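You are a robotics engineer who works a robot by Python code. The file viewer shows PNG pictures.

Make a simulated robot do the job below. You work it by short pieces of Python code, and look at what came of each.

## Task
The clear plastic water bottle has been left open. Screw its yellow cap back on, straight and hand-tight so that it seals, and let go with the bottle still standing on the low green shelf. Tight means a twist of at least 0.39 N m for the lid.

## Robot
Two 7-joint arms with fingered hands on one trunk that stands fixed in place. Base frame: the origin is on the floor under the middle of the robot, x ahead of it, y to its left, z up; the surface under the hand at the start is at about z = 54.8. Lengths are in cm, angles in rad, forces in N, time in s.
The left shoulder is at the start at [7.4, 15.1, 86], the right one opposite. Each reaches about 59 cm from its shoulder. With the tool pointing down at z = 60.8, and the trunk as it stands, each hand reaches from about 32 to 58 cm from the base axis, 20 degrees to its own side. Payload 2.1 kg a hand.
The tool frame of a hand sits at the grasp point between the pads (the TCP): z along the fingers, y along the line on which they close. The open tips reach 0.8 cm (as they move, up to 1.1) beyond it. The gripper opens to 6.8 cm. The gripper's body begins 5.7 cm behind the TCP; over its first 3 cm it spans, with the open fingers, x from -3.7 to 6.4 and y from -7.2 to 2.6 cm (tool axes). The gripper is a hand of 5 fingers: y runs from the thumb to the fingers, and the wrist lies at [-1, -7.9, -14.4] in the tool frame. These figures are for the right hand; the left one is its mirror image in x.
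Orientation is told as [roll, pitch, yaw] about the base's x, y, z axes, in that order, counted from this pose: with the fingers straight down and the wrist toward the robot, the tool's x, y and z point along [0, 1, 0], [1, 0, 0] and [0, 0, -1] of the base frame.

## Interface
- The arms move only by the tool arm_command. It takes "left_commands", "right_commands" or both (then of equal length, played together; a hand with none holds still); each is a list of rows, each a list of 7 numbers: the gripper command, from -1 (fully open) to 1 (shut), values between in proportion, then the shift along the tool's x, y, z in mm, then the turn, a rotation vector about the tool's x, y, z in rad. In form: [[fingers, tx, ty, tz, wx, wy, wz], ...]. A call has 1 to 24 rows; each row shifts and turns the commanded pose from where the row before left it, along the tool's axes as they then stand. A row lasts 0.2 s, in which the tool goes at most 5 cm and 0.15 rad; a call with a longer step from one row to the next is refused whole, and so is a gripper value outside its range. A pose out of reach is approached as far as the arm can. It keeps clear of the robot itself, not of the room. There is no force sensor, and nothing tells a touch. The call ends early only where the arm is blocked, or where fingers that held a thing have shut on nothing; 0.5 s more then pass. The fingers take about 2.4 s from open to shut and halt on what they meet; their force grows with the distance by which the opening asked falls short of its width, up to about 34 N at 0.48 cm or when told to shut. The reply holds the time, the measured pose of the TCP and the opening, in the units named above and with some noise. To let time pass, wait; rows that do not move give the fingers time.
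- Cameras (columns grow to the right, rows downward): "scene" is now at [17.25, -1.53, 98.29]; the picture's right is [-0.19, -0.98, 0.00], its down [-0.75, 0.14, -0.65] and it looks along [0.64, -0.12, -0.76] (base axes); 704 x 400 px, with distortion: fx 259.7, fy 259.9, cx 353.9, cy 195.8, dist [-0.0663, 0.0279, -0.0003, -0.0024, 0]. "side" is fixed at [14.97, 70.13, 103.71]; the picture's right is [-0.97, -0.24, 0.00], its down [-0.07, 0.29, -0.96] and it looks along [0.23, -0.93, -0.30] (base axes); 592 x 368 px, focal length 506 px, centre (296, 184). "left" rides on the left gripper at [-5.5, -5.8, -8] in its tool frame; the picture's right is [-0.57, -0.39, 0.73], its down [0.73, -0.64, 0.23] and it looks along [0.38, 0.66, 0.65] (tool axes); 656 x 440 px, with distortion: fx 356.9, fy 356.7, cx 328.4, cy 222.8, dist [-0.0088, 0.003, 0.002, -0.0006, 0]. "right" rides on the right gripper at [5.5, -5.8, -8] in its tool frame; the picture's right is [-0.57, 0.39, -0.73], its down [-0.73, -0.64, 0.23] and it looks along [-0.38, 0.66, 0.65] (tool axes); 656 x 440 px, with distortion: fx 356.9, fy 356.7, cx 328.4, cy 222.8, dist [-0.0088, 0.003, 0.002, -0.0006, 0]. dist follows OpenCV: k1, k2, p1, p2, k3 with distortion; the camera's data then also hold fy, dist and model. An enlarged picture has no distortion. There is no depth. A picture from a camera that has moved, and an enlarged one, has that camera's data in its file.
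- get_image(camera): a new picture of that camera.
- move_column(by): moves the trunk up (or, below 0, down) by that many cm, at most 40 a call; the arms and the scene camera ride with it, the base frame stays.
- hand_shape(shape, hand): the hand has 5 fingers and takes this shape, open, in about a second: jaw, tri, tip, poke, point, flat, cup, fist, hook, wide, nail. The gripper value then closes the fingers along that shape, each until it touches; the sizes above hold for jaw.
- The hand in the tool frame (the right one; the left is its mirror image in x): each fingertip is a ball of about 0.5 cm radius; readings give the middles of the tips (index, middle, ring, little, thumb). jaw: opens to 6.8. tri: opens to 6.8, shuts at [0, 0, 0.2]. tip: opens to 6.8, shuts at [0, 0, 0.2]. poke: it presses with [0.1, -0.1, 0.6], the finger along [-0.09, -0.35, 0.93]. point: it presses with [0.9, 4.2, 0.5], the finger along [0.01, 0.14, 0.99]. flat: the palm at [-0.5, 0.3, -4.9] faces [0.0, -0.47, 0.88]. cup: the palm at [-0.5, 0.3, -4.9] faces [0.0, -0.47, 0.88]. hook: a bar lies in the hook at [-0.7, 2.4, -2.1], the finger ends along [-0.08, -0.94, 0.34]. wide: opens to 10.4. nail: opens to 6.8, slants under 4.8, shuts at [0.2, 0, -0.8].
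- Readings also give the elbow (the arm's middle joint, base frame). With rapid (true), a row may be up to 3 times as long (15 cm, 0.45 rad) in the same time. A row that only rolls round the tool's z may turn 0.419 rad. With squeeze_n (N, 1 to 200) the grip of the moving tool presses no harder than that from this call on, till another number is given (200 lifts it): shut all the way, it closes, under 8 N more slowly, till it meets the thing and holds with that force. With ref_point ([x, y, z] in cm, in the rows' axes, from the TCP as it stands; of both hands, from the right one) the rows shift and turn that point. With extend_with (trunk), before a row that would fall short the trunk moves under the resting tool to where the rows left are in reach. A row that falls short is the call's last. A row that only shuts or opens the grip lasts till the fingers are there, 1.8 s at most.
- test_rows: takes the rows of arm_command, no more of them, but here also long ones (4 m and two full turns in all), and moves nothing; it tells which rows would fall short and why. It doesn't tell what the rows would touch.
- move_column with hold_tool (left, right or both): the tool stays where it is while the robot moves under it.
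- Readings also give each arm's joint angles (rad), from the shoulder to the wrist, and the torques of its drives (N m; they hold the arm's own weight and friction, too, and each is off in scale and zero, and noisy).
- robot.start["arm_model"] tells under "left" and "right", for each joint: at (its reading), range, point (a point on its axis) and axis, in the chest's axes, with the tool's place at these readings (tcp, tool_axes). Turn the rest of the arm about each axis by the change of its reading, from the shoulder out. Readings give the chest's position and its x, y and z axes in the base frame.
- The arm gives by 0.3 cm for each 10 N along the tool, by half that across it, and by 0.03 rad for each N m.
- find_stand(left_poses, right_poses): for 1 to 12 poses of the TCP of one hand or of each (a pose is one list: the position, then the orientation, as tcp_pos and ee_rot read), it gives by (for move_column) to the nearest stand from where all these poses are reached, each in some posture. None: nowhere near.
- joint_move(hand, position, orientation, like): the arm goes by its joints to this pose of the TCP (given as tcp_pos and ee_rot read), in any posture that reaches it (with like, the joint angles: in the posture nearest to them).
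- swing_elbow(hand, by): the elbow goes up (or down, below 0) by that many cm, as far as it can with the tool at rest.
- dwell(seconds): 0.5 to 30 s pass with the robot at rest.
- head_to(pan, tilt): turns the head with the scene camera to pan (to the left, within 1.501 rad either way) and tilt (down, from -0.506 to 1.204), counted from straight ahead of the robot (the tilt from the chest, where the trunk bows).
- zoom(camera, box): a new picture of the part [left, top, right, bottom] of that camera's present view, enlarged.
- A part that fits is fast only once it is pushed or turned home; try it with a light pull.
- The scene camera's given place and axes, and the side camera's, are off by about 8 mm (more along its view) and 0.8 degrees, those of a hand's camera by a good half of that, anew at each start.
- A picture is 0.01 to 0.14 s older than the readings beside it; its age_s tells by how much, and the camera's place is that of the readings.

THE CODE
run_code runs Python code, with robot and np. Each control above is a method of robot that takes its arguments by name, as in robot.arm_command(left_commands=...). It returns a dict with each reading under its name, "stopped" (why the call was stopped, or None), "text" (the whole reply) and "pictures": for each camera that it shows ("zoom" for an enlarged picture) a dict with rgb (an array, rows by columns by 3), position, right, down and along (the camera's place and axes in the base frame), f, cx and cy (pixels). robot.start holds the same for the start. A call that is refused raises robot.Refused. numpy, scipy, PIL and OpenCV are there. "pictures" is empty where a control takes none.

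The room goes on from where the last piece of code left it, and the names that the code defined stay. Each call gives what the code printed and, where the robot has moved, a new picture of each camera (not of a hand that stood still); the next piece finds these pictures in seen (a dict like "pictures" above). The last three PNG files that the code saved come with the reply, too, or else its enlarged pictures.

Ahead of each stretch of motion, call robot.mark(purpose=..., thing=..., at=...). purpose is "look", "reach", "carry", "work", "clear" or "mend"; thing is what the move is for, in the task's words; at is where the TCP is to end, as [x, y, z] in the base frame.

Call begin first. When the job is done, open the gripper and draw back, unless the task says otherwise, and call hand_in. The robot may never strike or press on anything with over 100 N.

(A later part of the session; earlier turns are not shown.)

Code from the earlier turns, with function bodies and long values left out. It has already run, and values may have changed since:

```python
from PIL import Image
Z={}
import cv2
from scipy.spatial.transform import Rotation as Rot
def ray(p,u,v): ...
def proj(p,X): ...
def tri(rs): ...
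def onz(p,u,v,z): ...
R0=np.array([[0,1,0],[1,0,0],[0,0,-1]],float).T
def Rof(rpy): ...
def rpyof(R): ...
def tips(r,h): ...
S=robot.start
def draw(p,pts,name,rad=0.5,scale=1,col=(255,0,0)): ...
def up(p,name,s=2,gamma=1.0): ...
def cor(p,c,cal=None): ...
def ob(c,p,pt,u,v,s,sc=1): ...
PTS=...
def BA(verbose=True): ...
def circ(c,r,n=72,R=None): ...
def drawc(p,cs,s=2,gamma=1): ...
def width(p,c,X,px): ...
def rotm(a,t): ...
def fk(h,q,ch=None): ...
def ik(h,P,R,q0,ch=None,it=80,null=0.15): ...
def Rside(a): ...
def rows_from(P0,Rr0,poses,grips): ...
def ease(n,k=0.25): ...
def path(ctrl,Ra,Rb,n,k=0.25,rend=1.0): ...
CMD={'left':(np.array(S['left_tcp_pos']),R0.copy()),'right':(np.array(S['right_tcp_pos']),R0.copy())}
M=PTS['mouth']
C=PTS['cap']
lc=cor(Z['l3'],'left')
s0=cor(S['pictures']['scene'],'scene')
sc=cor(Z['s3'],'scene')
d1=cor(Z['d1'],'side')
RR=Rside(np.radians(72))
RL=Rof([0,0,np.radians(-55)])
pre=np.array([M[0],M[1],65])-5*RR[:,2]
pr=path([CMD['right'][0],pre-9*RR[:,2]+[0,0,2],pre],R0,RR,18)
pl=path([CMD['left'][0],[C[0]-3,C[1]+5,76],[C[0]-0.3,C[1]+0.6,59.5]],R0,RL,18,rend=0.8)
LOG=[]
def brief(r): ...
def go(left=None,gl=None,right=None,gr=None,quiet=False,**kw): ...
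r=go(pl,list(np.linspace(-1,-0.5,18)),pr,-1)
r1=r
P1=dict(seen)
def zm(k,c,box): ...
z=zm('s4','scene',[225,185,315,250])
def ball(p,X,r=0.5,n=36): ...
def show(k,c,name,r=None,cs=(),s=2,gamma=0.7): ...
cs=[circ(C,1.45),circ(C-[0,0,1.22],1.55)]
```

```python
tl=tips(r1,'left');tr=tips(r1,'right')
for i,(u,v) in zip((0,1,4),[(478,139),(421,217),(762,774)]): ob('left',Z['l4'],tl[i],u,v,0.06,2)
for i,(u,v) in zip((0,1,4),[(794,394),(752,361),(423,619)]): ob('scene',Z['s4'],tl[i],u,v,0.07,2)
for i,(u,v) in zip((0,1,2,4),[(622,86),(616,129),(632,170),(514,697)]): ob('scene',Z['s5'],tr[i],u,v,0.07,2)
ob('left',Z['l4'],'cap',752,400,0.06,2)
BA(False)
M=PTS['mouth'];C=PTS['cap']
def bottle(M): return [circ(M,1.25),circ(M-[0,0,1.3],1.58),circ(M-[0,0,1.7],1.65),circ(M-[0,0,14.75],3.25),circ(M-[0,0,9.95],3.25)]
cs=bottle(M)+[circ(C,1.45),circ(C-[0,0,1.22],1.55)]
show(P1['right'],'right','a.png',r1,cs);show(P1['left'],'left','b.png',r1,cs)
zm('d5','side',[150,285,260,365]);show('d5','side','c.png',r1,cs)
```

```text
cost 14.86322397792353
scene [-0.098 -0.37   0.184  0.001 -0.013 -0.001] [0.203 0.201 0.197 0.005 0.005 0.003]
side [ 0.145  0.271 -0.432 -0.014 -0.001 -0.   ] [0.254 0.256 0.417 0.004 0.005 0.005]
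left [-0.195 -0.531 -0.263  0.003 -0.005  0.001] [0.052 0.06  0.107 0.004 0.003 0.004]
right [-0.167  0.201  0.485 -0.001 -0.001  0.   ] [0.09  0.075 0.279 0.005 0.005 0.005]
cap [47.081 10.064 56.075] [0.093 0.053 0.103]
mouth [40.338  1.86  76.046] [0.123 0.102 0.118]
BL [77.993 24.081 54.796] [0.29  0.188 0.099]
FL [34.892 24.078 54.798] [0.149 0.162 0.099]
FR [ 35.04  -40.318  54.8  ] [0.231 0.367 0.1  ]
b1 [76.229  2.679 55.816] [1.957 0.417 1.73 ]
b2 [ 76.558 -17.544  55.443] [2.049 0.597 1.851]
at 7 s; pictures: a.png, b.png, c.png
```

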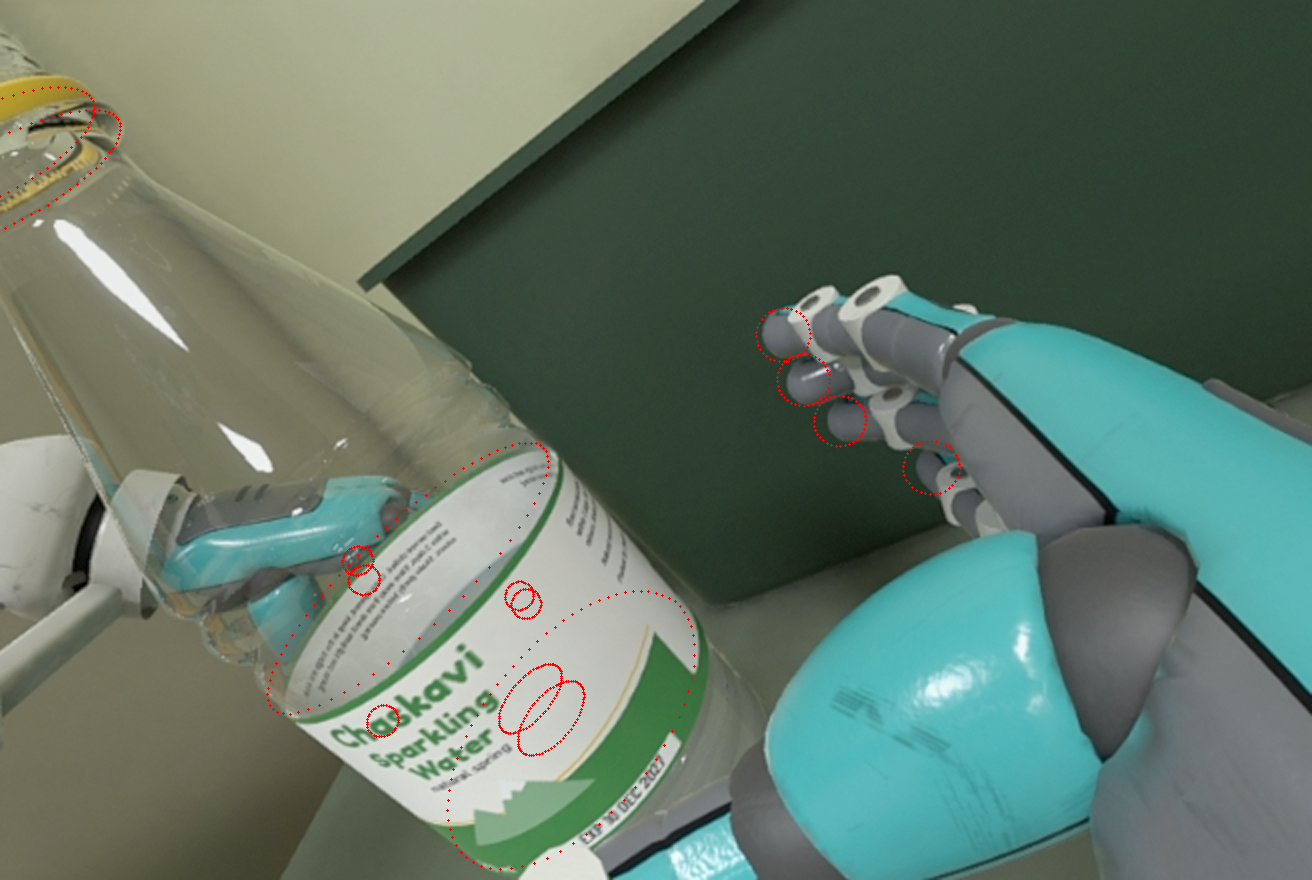

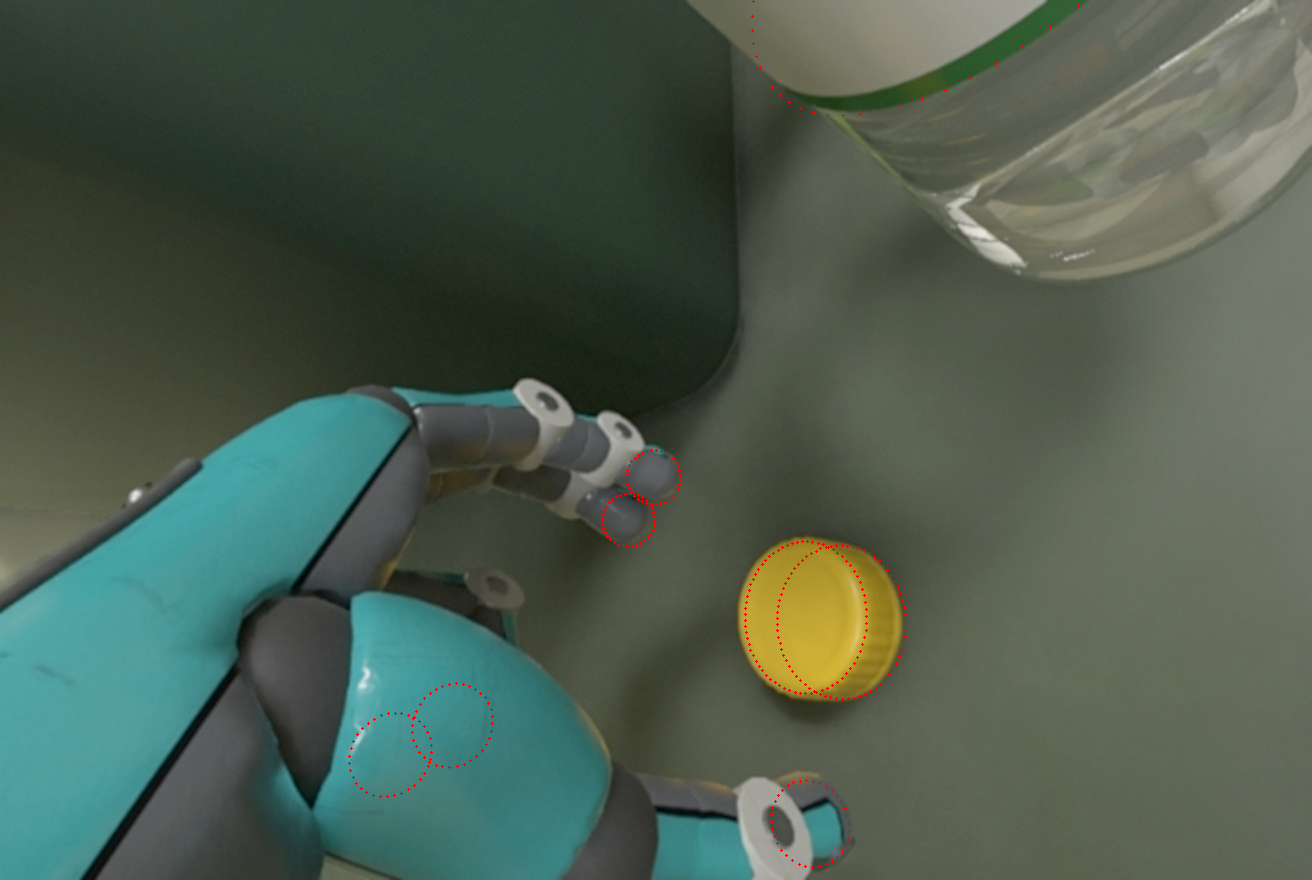

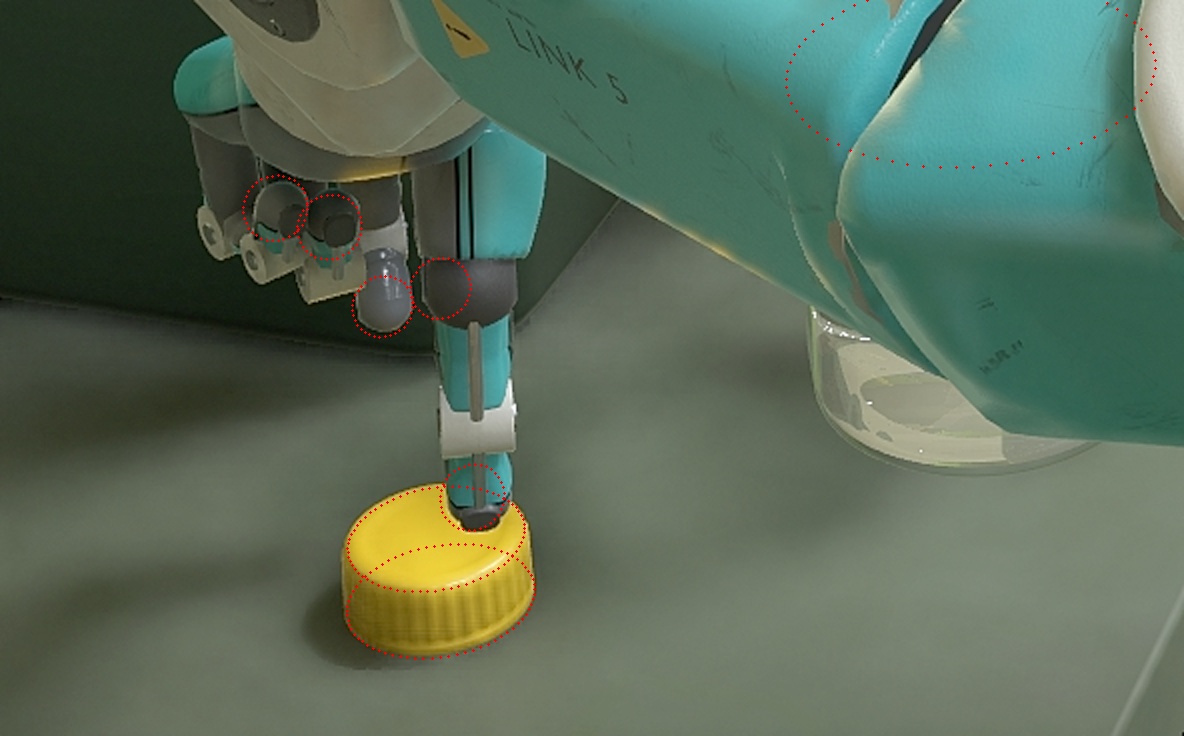

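```python
CMD['left']=(CMD['left'][0]+[-0.23,0.0,0.06],CMD['left'][1]);CMD['right']=(CMD['right'][0]+[-0.23,0.0,-0.07],CMD['right'][1])
B=np.array([40.35,1.75,65.0])
G=B+0.6*RR[:,2]-0.05*RR[:,1]
robot.mark(purpose='reach',thing='clear plastic water bottle',at=[float(v) for v in G])
pr=path([CMD['right'][0],G],RR,RR,7,k=0.35)
r=go(right=pr+[pr[-1]]*2,gr=[-1,-1,-1,-1,-0.93,-0.86,-0.8,1,1],squeeze_n=7)
r2=r
zm('s6','scene',[260,160,380,275]);zm('d6','side',[205,195,325,275])
cs=bottle(M)
show('s6','scene','a.png',r,cs);show('d6','side','b.png',r,cs)
```

```text
t 10.7 stopped None chest [5.93, 0.09, 86.49]
  left [46.54, 10.59, 59.65] [0.0, -0.002, -0.957] gap 4.8 err [0.04 0.06 0.09] [-0.002 -0.001  0.003]
    q [1.196, 0.599, -1.031, 1.248, 1.365, -0.969, -0.545] tau [5.19, 0.75, 2.02, 0.86, 0.08, 0.14, 0.03]
    tips [[-0.48, 3.07, 0.24], [0.52, 2.95, 0.29], [1.65, -0.57, -3.55], [2.45, -0.46, -4.01], [0.07, -3.12, 0.21]]
  right [40.49, 2.34, 65.1] [1.572, 0.002, -0.312] gap 6.16 err [0.  0.  0.1] [0.002 0.002 0.002]
    q [0.361, 0.34, -0.649, 1.759, -0.408, -0.091, 2.318] tau [3.03, 0.77, 1.06, 1.89, 0.01, 0.18, -0.02]
    tips [[0.37, 3.55, 0.12], [-0.68, 3.41, 0.34], [-1.76, 3.46, -0.05], [-2.81, 3.62, -1.3], [0.01, -3.73, 0.25]]
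at 11 s; pictures: scene, right, side, a.png, b.png
```

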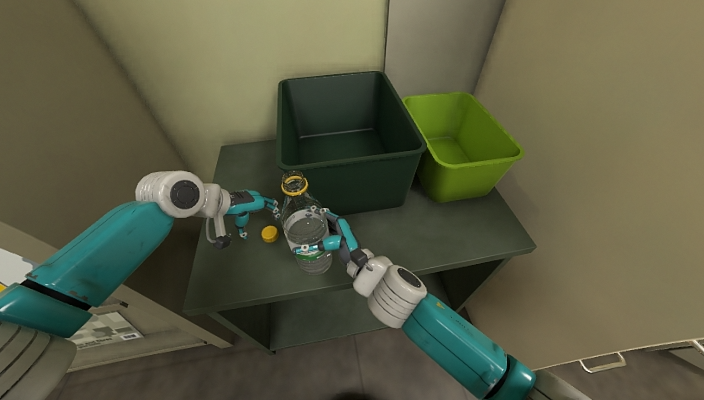

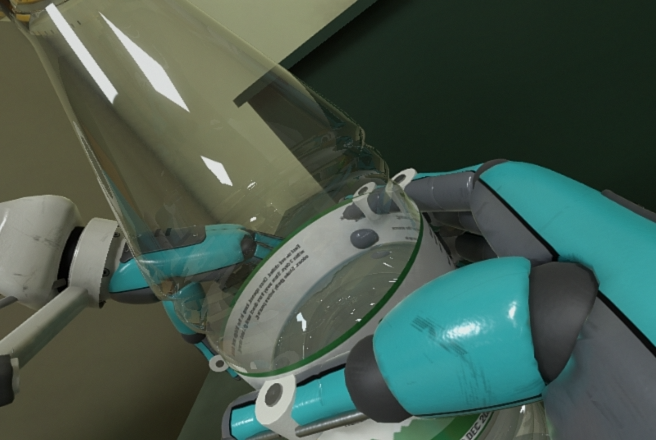

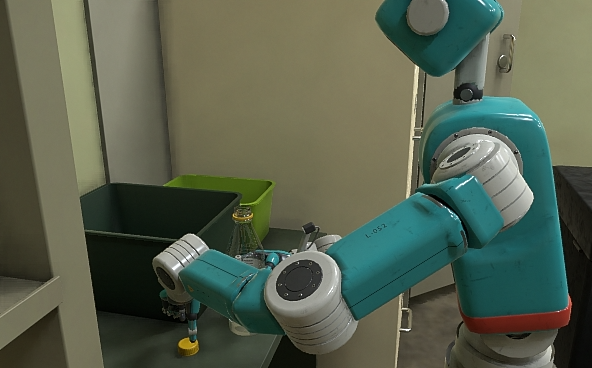

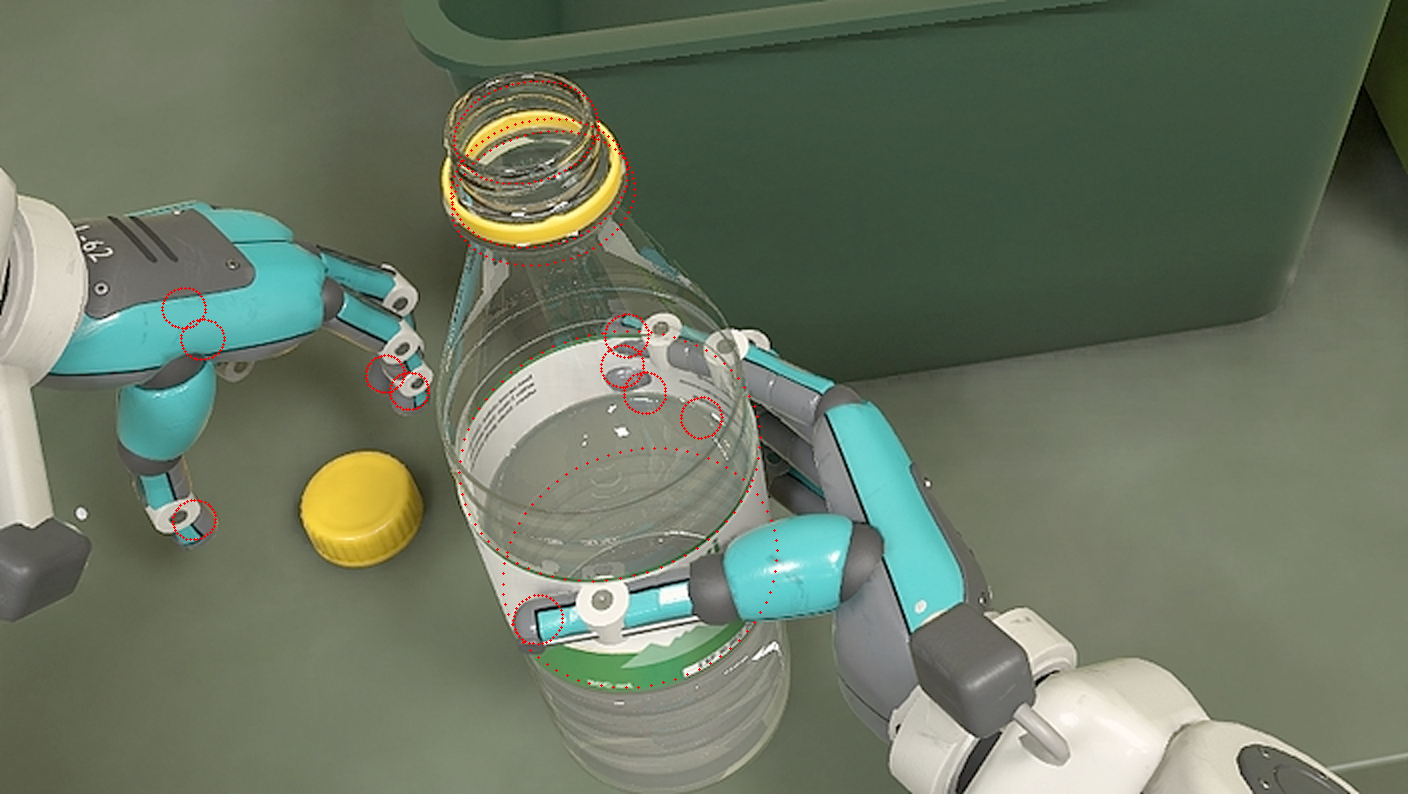

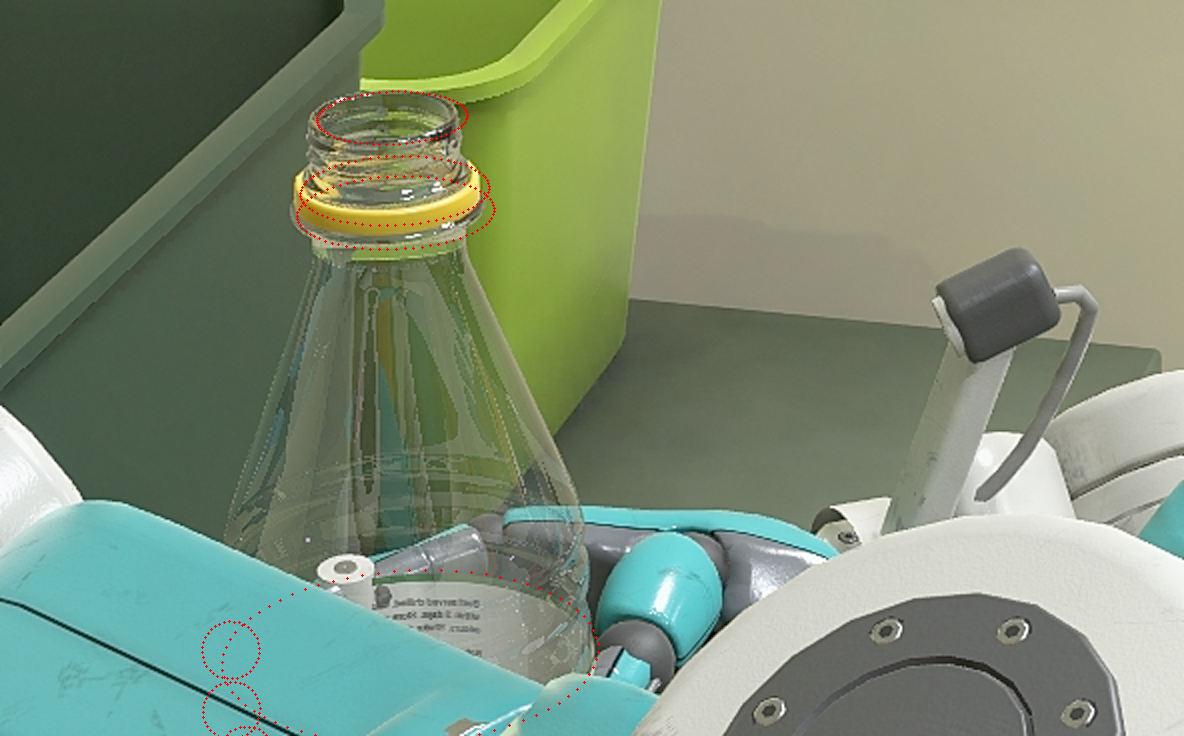

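```python
r=go(right=[CMD['right']],gr=1,squeeze_n=25)
GC=np.array([47.08,10.08,55.70])
robot.mark(purpose='reach',thing='yellow cap',at=[float(v) for v in GC])
pl=path([CMD['left'][0],GC+[0,0,1.8],GC],RL,RL,6,k=0.35)
r=go(left=pl,gl=[-0.5,-0.5,-0.45,-0.4,-0.35,-0.3])
r3=r
zm('s7','scene',[225,190,315,255]);zm('d7','side',[150,305,230,365]);zm('l7','left',[270,200,480,440])
cs=[circ(C,1.45),circ(C-[0,0,1.22],1.55)]
show('s7','scene','a.png',r,cs);show('d7','side','b.png',r,cs);show('l7','left','c.png',r,cs)
```

```text
t 11.3 stopped None chest [5.93, 0.09, 86.49]
  left [46.53, 10.59, 59.65] [0.0, -0.002, -0.957] gap 4.8 err [0.03 0.06 0.09] [-0.002 -0.001  0.003]
    q [1.196, 0.599, -1.031, 1.248, 1.365, -0.969, -0.545] tau [5.19, 0.98, 2.09, 0.92, 0.13, 0.17, 0.01]
    tips [[-0.48, 3.07, 0.24], [0.52, 2.95, 0.29], [1.65, -0.57, -3.55], [2.45, -0.46, -4.01], [0.07, -3.12, 0.21]]
  right [40.49, 2.34, 65.11] [1.57, 0.002, -0.312] gap 5.91 err [0.   0.   0.11] [-0.     0.002  0.002]
    q [0.361, 0.34, -0.649, 1.759, -0.408, -0.091, 2.318] tau [2.81, 0.21, 1.1, 1.72, 0.03, 0.12, -0.01]
    tips [[0.31, 3.32, 0.17], [-0.79, 3.15, 0.14], [-1.76, 3.22, 0.09], [-2.81, 3.62, -1.24], [0.12, -3.26, 0.33]]
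t 13.0 stopped None chest [5.93, 0.08, 86.49]
  left [47.16, 10.04, 55.77] [0.0, -0.002, -0.957] gap 4.44 err [ 0.08 -0.04  0.07] [-0.002 -0.001  0.003]
    q [1.152, 0.487, -1.028, 1.031, 1.386, -0.888, -0.703] tau [4.99, 1.27, 1.89, 1.38, 0.21, 0.2, -0.02]
    tips [[-0.43, 2.65, 0.37], [0.59, 2.75, 0.31], [1.65, -0.57, -3.55], [2.4, -0.47, -4.11], [-0.04, -2.74, 0.19]]
  right [40.5, 2.33, 65.11] [1.57, 0.003, -0.315] gap 5.86 err [ 0.01 -0.01  0.11] [ 0.     0.003 -0.001]
    q [0.36, 0.339, -0.649, 1.759, -0.41, -0.091, 2.318] tau [2.57, 0.47, 1.02, 1.67, -0.01, 0.16, -0.03]
    tips [[0.37, 3.34, 0.34], [-0.72, 3.09, 0.3], [-1.72, 3.18, 0.03], [-2.81, 3.62, -1.24], [0.05, -3.31, 0.33]]
at 13 s; pictures: scene, left, side, a.png, b.png, c.png
```

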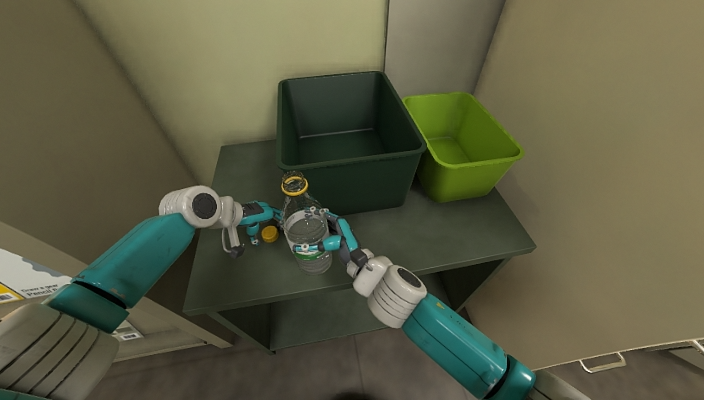

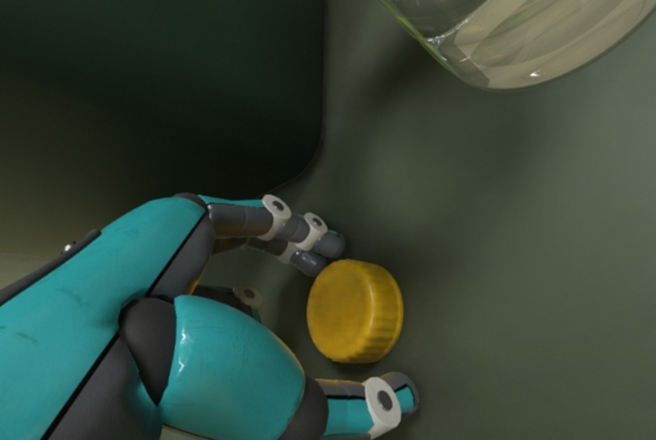

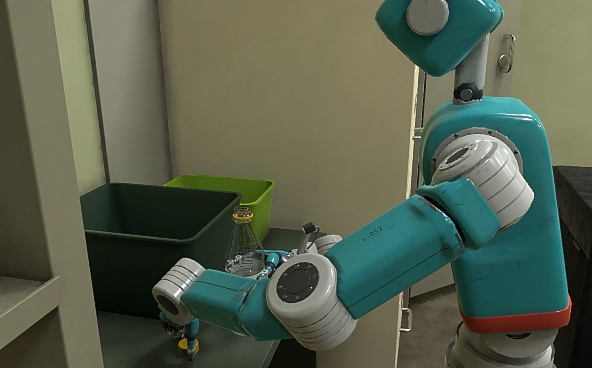

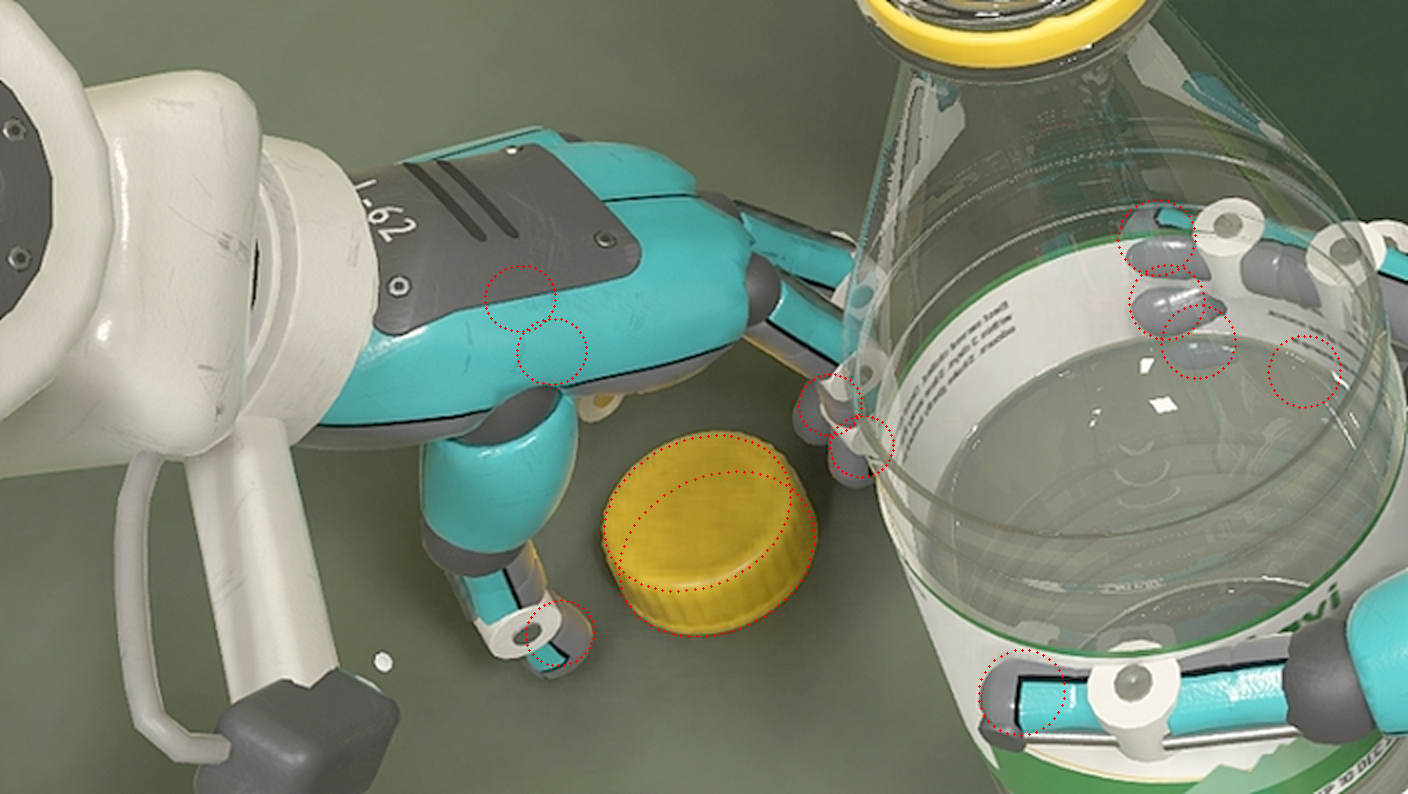

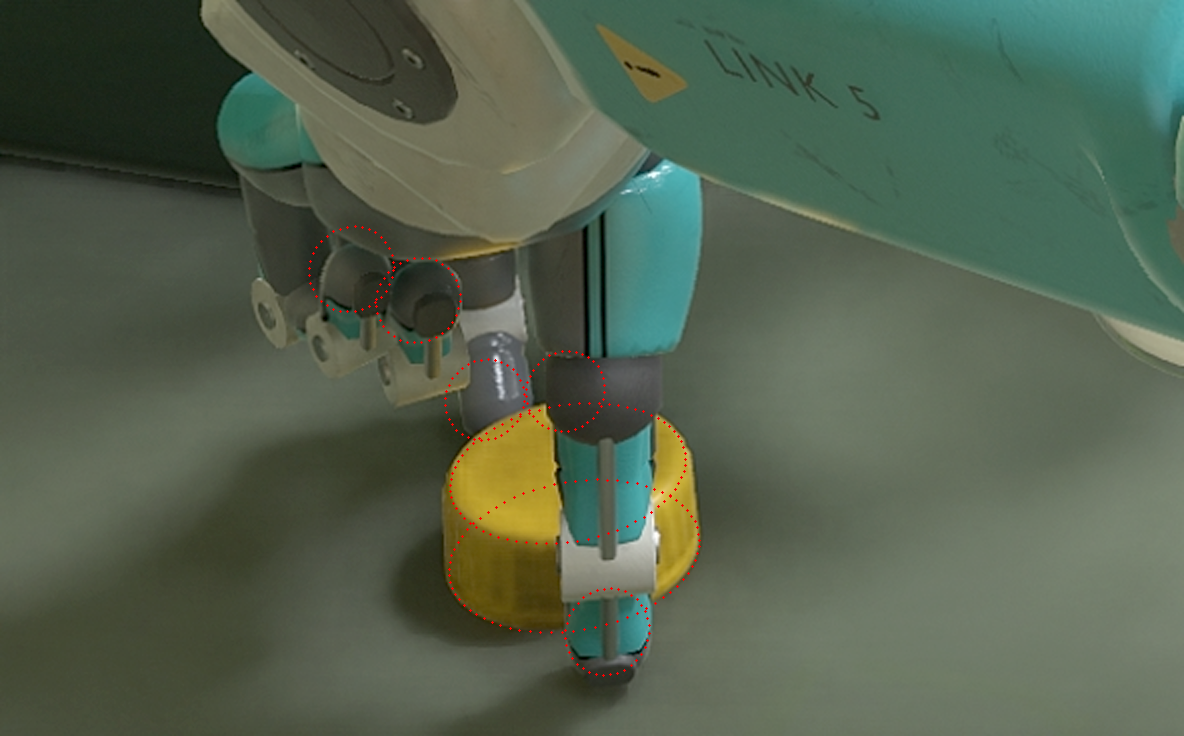

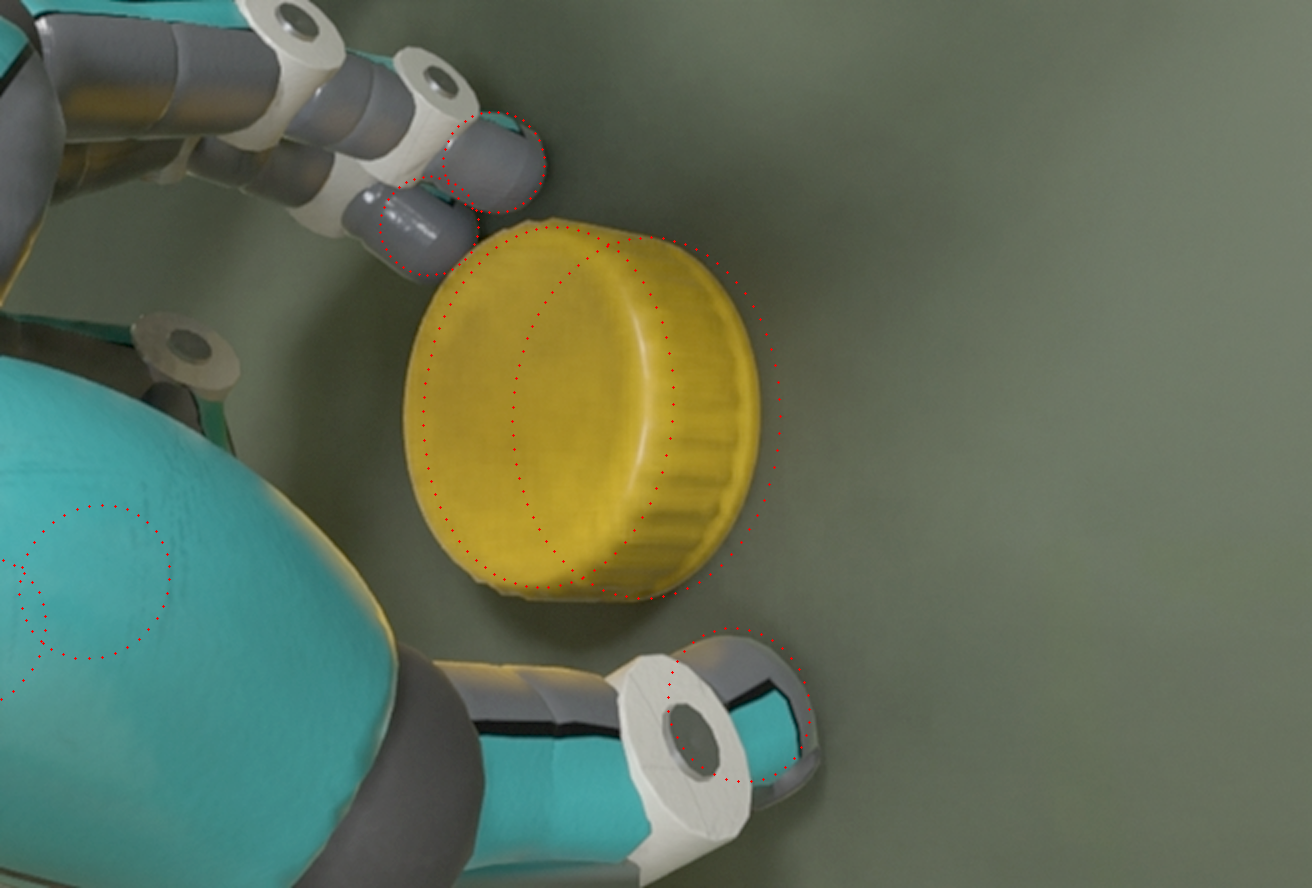

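```python
r=go(left=[CMD['left']]*2,gl=1,squeeze_n=12)
r4=r
zm('s8','scene',[225,190,315,255]);zm('d8','side',[150,305,230,365]);zm('l8','left',[270,200,480,440])
show('s8','scene','a.png',r,cs);show('d8','side','b.png',r,cs);show('l8','left','c.png',r,cs)
```

```text
t 14.9 stopped None chest [5.93, 0.08, 86.48]
  left [47.16, 10.06, 55.77] [0.0, -0.002, -0.957] gap 2.45 err [ 0.08 -0.02  0.07] [-0.002 -0.001  0.003]
    q [1.152, 0.487, -1.028, 1.031, 1.386, -0.888, -0.703] tau [5.24, 0.83, 1.69, 0.98, 0.08, 0.14, 0.03]
    tips [[-0.55, 1.63, 0.21], [0.63, 1.6, 0.37], [1.61, -0.53, -4.12], [2.39, -0.53, -4.5], [-0.1, -1.9, 0.17]]
  right [40.5, 2.33, 65.11] [1.571, 0.0, -0.313] gap 5.83 err [ 0.01 -0.01  0.11] [ 0.    -0.     0.001]
    q [0.36, 0.34, -0.649, 1.759, -0.41, -0.089, 2.318] tau [2.45, 0.1, 1.05, 1.72, 0.04, 0.16, 0.0]
    tips [[0.37, 3.34, 0.34], [-0.72, 3.09, 0.3], [-1.72, 3.18, 0.03], [-2.74, 3.34, -1.05], [0.05, -3.31, 0.33]]
at 15 s; pictures: scene, left, side, a.png, b.png, c.png
```

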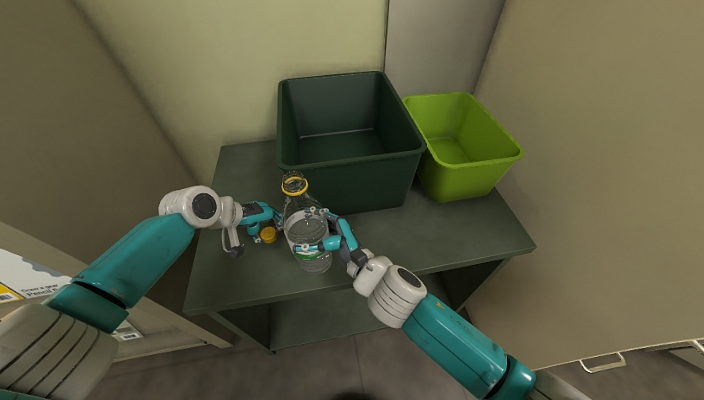

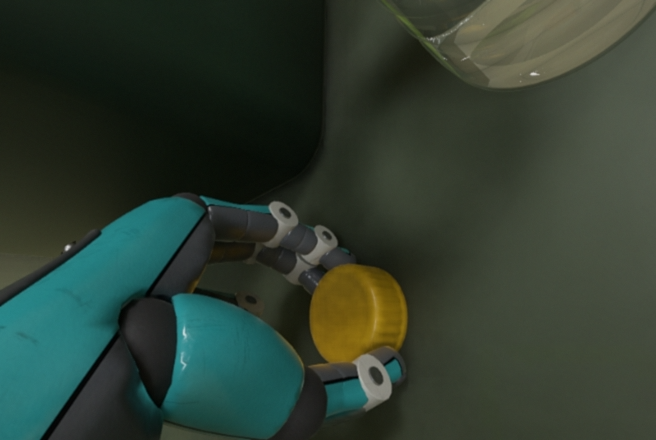

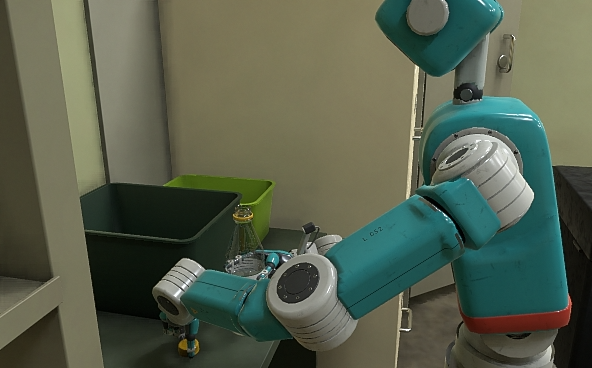

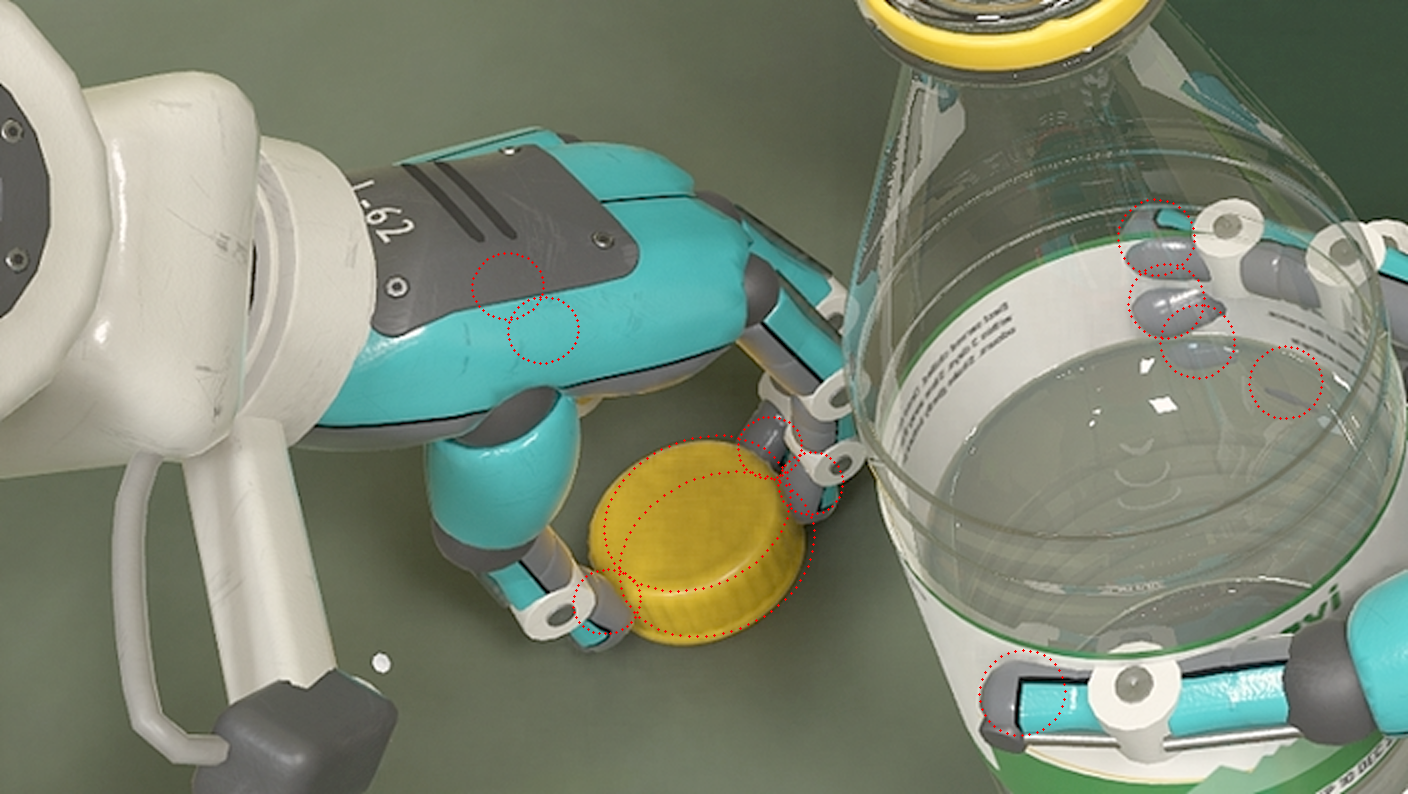

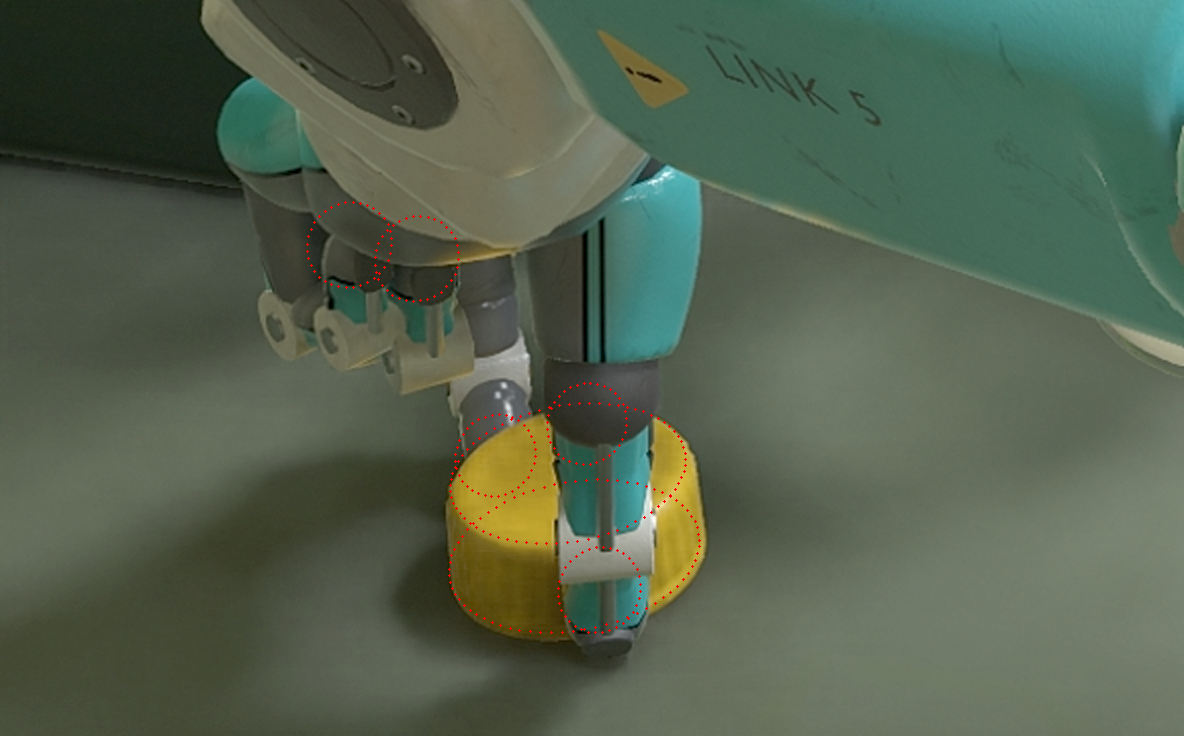

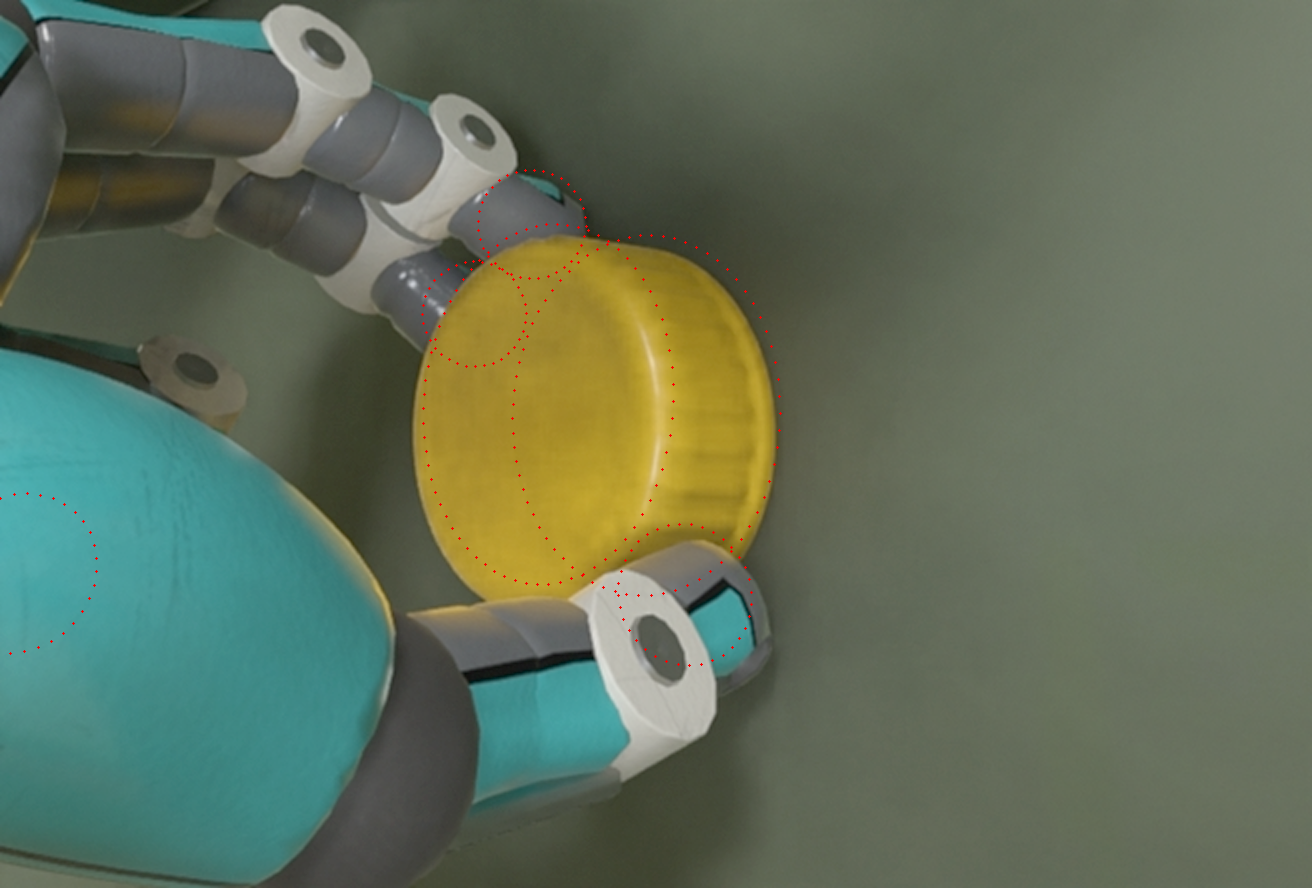

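```python
def Ry(d): return Rof([0,0,np.radians(d)])
H=np.array([40.5,2.0,77.9])
pp=path([GC,GC+[-0.5,1.5,12],[45,12,85],[41,3.5,82],H],RL,RL,400,k=0.001)
XYZ=np.array([GC]+[p for p,_ in pp]);sarc=np.r_[0,np.cumsum(np.linalg.norm(np.diff(XYZ,axis=0),axis=1))]
v=np.array([0.7,1.6,2.4,2.8,2.8,2.7,2.5,2.3,2.0,1.8,1.6,1.45,1.3,1.2,1.1,1.0,.9,.8,.7,.6,.5,.4,.3,.15]);s=np.cumsum(v)/v.sum()*sarc[-1]
w=np.array([0]*6+[.3,.6,.9]+[1]*11+[.9,.7,.45,.2]);yw=-55+110*np.cumsum(w)/w.sum()
pl=[(np.array([np.interp(t,sarc,XYZ[:,i]) for i in range(3)]),Ry(y)) for t,y in zip(s,yw)]
for (P,R),y in zip(pl,yw): print(P.round(1),round(y),'cam',(P+R@[-5.5,-5.8,-8]).round(1),'knuckle',(P+R@[0,4,-2]).round(1),'d',np.linalg.norm(P[:2]-M[:2]).round(1))
print(robot.test_rows(left_commands=rows_from(*CMD['left'],pl,1))['text'])
tt=pl[2::3]+[(H-[0,0,1.8],Ry(y)) for y in range(55,-140,-15)]
print(robot.test_rows(left_commands=rows_from(*CMD['left'],tt,1))['text'])
```

```text
[47.1 10.2 56.4] -55 cam [39.2 11.8 64.4] knuckle [49.3  6.9 58.4] d 10.7
[47.  10.3 57.9] -55 cam [39.1 11.9 65.9] knuckle [49.3  7.1 59.9] d 10.8
[46.8 10.5 60.2] -55 cam [39.  12.1 68.2] knuckle [49.1  7.3 62.2] d 10.9
[46.6 10.7 63. ] -55 cam [38.8 12.3 71. ] knuckle [48.9  7.4 65. ] d 10.9
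[46.4 10.8 65.7] -55 cam [38.6 12.4 73.7] knuckle [48.7  7.5 67.7] d 10.8
[46.1 10.8 68.3] -55 cam [38.3 12.4 76.3] knuckle [48.4  7.5 70.3] d 10.6
[45.8 10.6 70.7] -53 cam [37.9 11.9 78.7] knuckle [48.2  7.4 72.7] d 10.3
[45.4 10.4 72.9] -48 cam [37.5 11.1 80.9] knuckle [48.1  7.4 74.9] d 9.9
[45.  10.  74.8] -42 cam [37.1  9.8 82.8] knuckle [48.   7.3 76.8] d 9.4
[44.6  9.5 76.4] -35 cam [36.7  8.3 84.4] knuckle [47.9  7.3 78.4] d 8.8
[44.2  9.  77.8] -27 cam [36.5  6.7 85.8] knuckle [47.8  7.1 79.8] d 8.1
[43.7  8.3 78.9] -20 cam [36.4  5.1 86.9] knuckle [47.5  6.9 80.9] d 7.3
[43.2  7.5 79.8] -13 cam [36.4  3.4 87.8] knuckle [47.1  6.6 81.8] d 6.3
[42.7  6.6 80.3] -5 cam [36.4  1.7 88.3] knuckle [46.7  6.3 82.3] d 5.3
[42.2  5.7 80.6] 2 cam [36.6  0.  88.6] knuckle [46.2  5.8 82.6] d 4.3
[41.8  4.8 80.5] 9 cam [36.9 -1.5 88.5] knuckle [45.7  5.5 82.5] d 3.3
[41.4  4.1 80.2] 17 cam [37.4 -2.8 88.2] knuckle [45.2  5.2 82.2] d 2.5
[41.1  3.5 79.9] 24 cam [38.1 -3.9 87.9] knuckle [44.8  5.1 81.9] d 1.8
[40.9  3.  79.4] 31 cam [38.8 -4.7 87.4] knuckle [44.3  5.1 81.4] d 1.3
[40.7  2.6 79. ] 39 cam [39.6 -5.3 87. ] knuckle [43.9  5.1 81. ] d 0.9
[40.6  2.4 78.6] 45 cam [40.4 -5.6 86.6] knuckle [43.5  5.2 80.6] d 0.6
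[40.6  2.2 78.3] 50 cam [41.1 -5.8 86.3] knuckle [43.1  5.2 80.3] d 0.4
[40.5  2.1 78. ] 54 cam [41.5 -5.9 86. ] knuckle [42.9  5.3 80. ] d 0.3
[40.5  2.  77.9] 55 cam [41.7 -5.9 85.9] knuckle [42.8  5.3 79.9] d 0.2
every row is in reach
left fingertips at the last pose, as now bent (base frame): [[42.0, 2.9, 77.7], [40.9, 3.7, 77.6], [39.0, 2.5, 82.0], [38.3, 2.9, 82.4], [39.6, 0.3, 77.7]]
every row is in reach
left fingertips at the last pose, as now bent (base frame): [[39.2, 1.0, 75.9], [40.2, 0.2, 75.8], [42.2, 1.5, 80.2], [42.8, 1.0, 80.6], [41.6, 3.6, 75.9]]
at 15 s; pictures: scene, side
```

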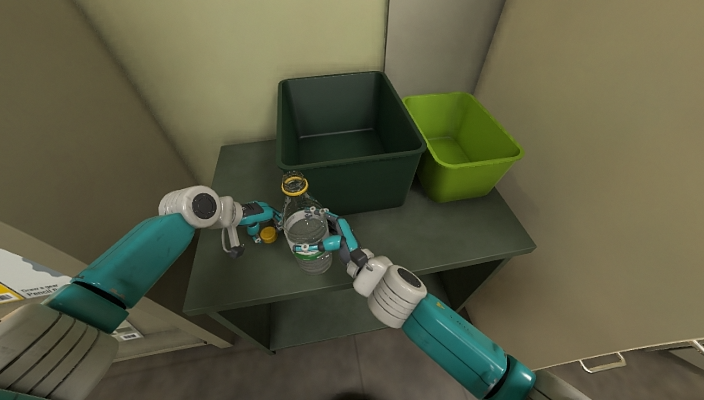

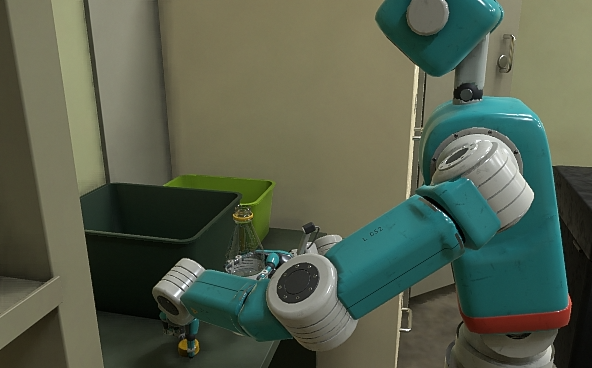

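```python
zm('s9','scene',[262,160,332,226]);zm('d9','side',[214,195,274,256])
def ymask(rgb):
    h=cv2.cvtColor(rgb,cv2.COLOR_RGB2HSV);return ((h[...,0]>15)&(h[...,0]<30)&(h[...,1]>130)&(h[...,2]>60)).astype(np.uint8)
def shift(a,b,box):
    x0,y0,x1,y1=box;T=a['rgb'][y0:y1,x0:x1]
    m=cv2.matchTemplate(b['rgb'],T,cv2.TM_CCOEFF_NORMED);_,v,_,l=cv2.minMaxLoc(m);return np.array(l)-[x0,y0],v
a,va=shift(Z['s2'],Z['s9'],(262,62,430,225));b,vb=shift(Z['d2'],Z['d9'],(228,56,362,160));print(a,va,b,vb)
M2,e=tri([ray(cor(Z['s9'],'scene'),*(a+[334,114])),ray(cor(Z['d9'],'side'),*(b+[292,77]))]);print(M2,e)
robot.mark(purpose='carry',thing='yellow cap',at=[40.5,2.0,76.2])
r=go(left=pl,gl=1);r5=r
zm('s10','scene',[262,145,332,211]);zm('d10','side',[214,178,274,239]);zm('l10','left',[280,200,490,440])
cs=bottle(M2)[:3]
show('s10','scene','a.png',r,cs);show('d10','side','b.png',r,cs);show('l10','left','c.png',r,cs)
```

```text
[-5 -3] 0.7995895743370056 [-5  0] 0.8646543025970459
[40.44   1.94  76.063] [0.0, 0.0]
t 20.7 stopped None chest [5.78, -0.08, 86.48]
  left [40.63, 1.91, 77.84] [0.003, -0.002, 0.963] gap 2.21 err [ 0.13 -0.09 -0.06] [0.003 0.001 0.003]
    q [2.112, 0.129, -1.649, 1.52, 1.37, -1.984, 2.238] tau [4.93, 0.83, 2.17, -0.34, -0.3, -0.22, 0.06]
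    tips [[-0.57, 1.57, 0.29], [0.61, 1.61, 0.34], [1.63, -0.29, -4.29], [2.45, -0.33, -4.72], [-0.01, -1.91, 0.12]]
  right [40.6, 2.39, 65.17] [1.571, 0.003, -0.312] gap 5.95 err [0.11 0.05 0.17] [0.001 0.003 0.002]
    q [0.361, 0.342, -0.651, 1.763, -0.408, -0.096, 2.32] tau [3.02, 1.02, 1.17, 1.76, 0.02, 0.05, -0.01]
    tips [[0.36, 3.41, 0.37], [-0.72, 3.21, 0.42], [-1.68, 3.28, 0.09], [-2.78, 3.7, -1.22], [0.01, -3.22, 0.29]]
at 21 s; pictures: scene, left, side, a.png, b.png, c.png
```

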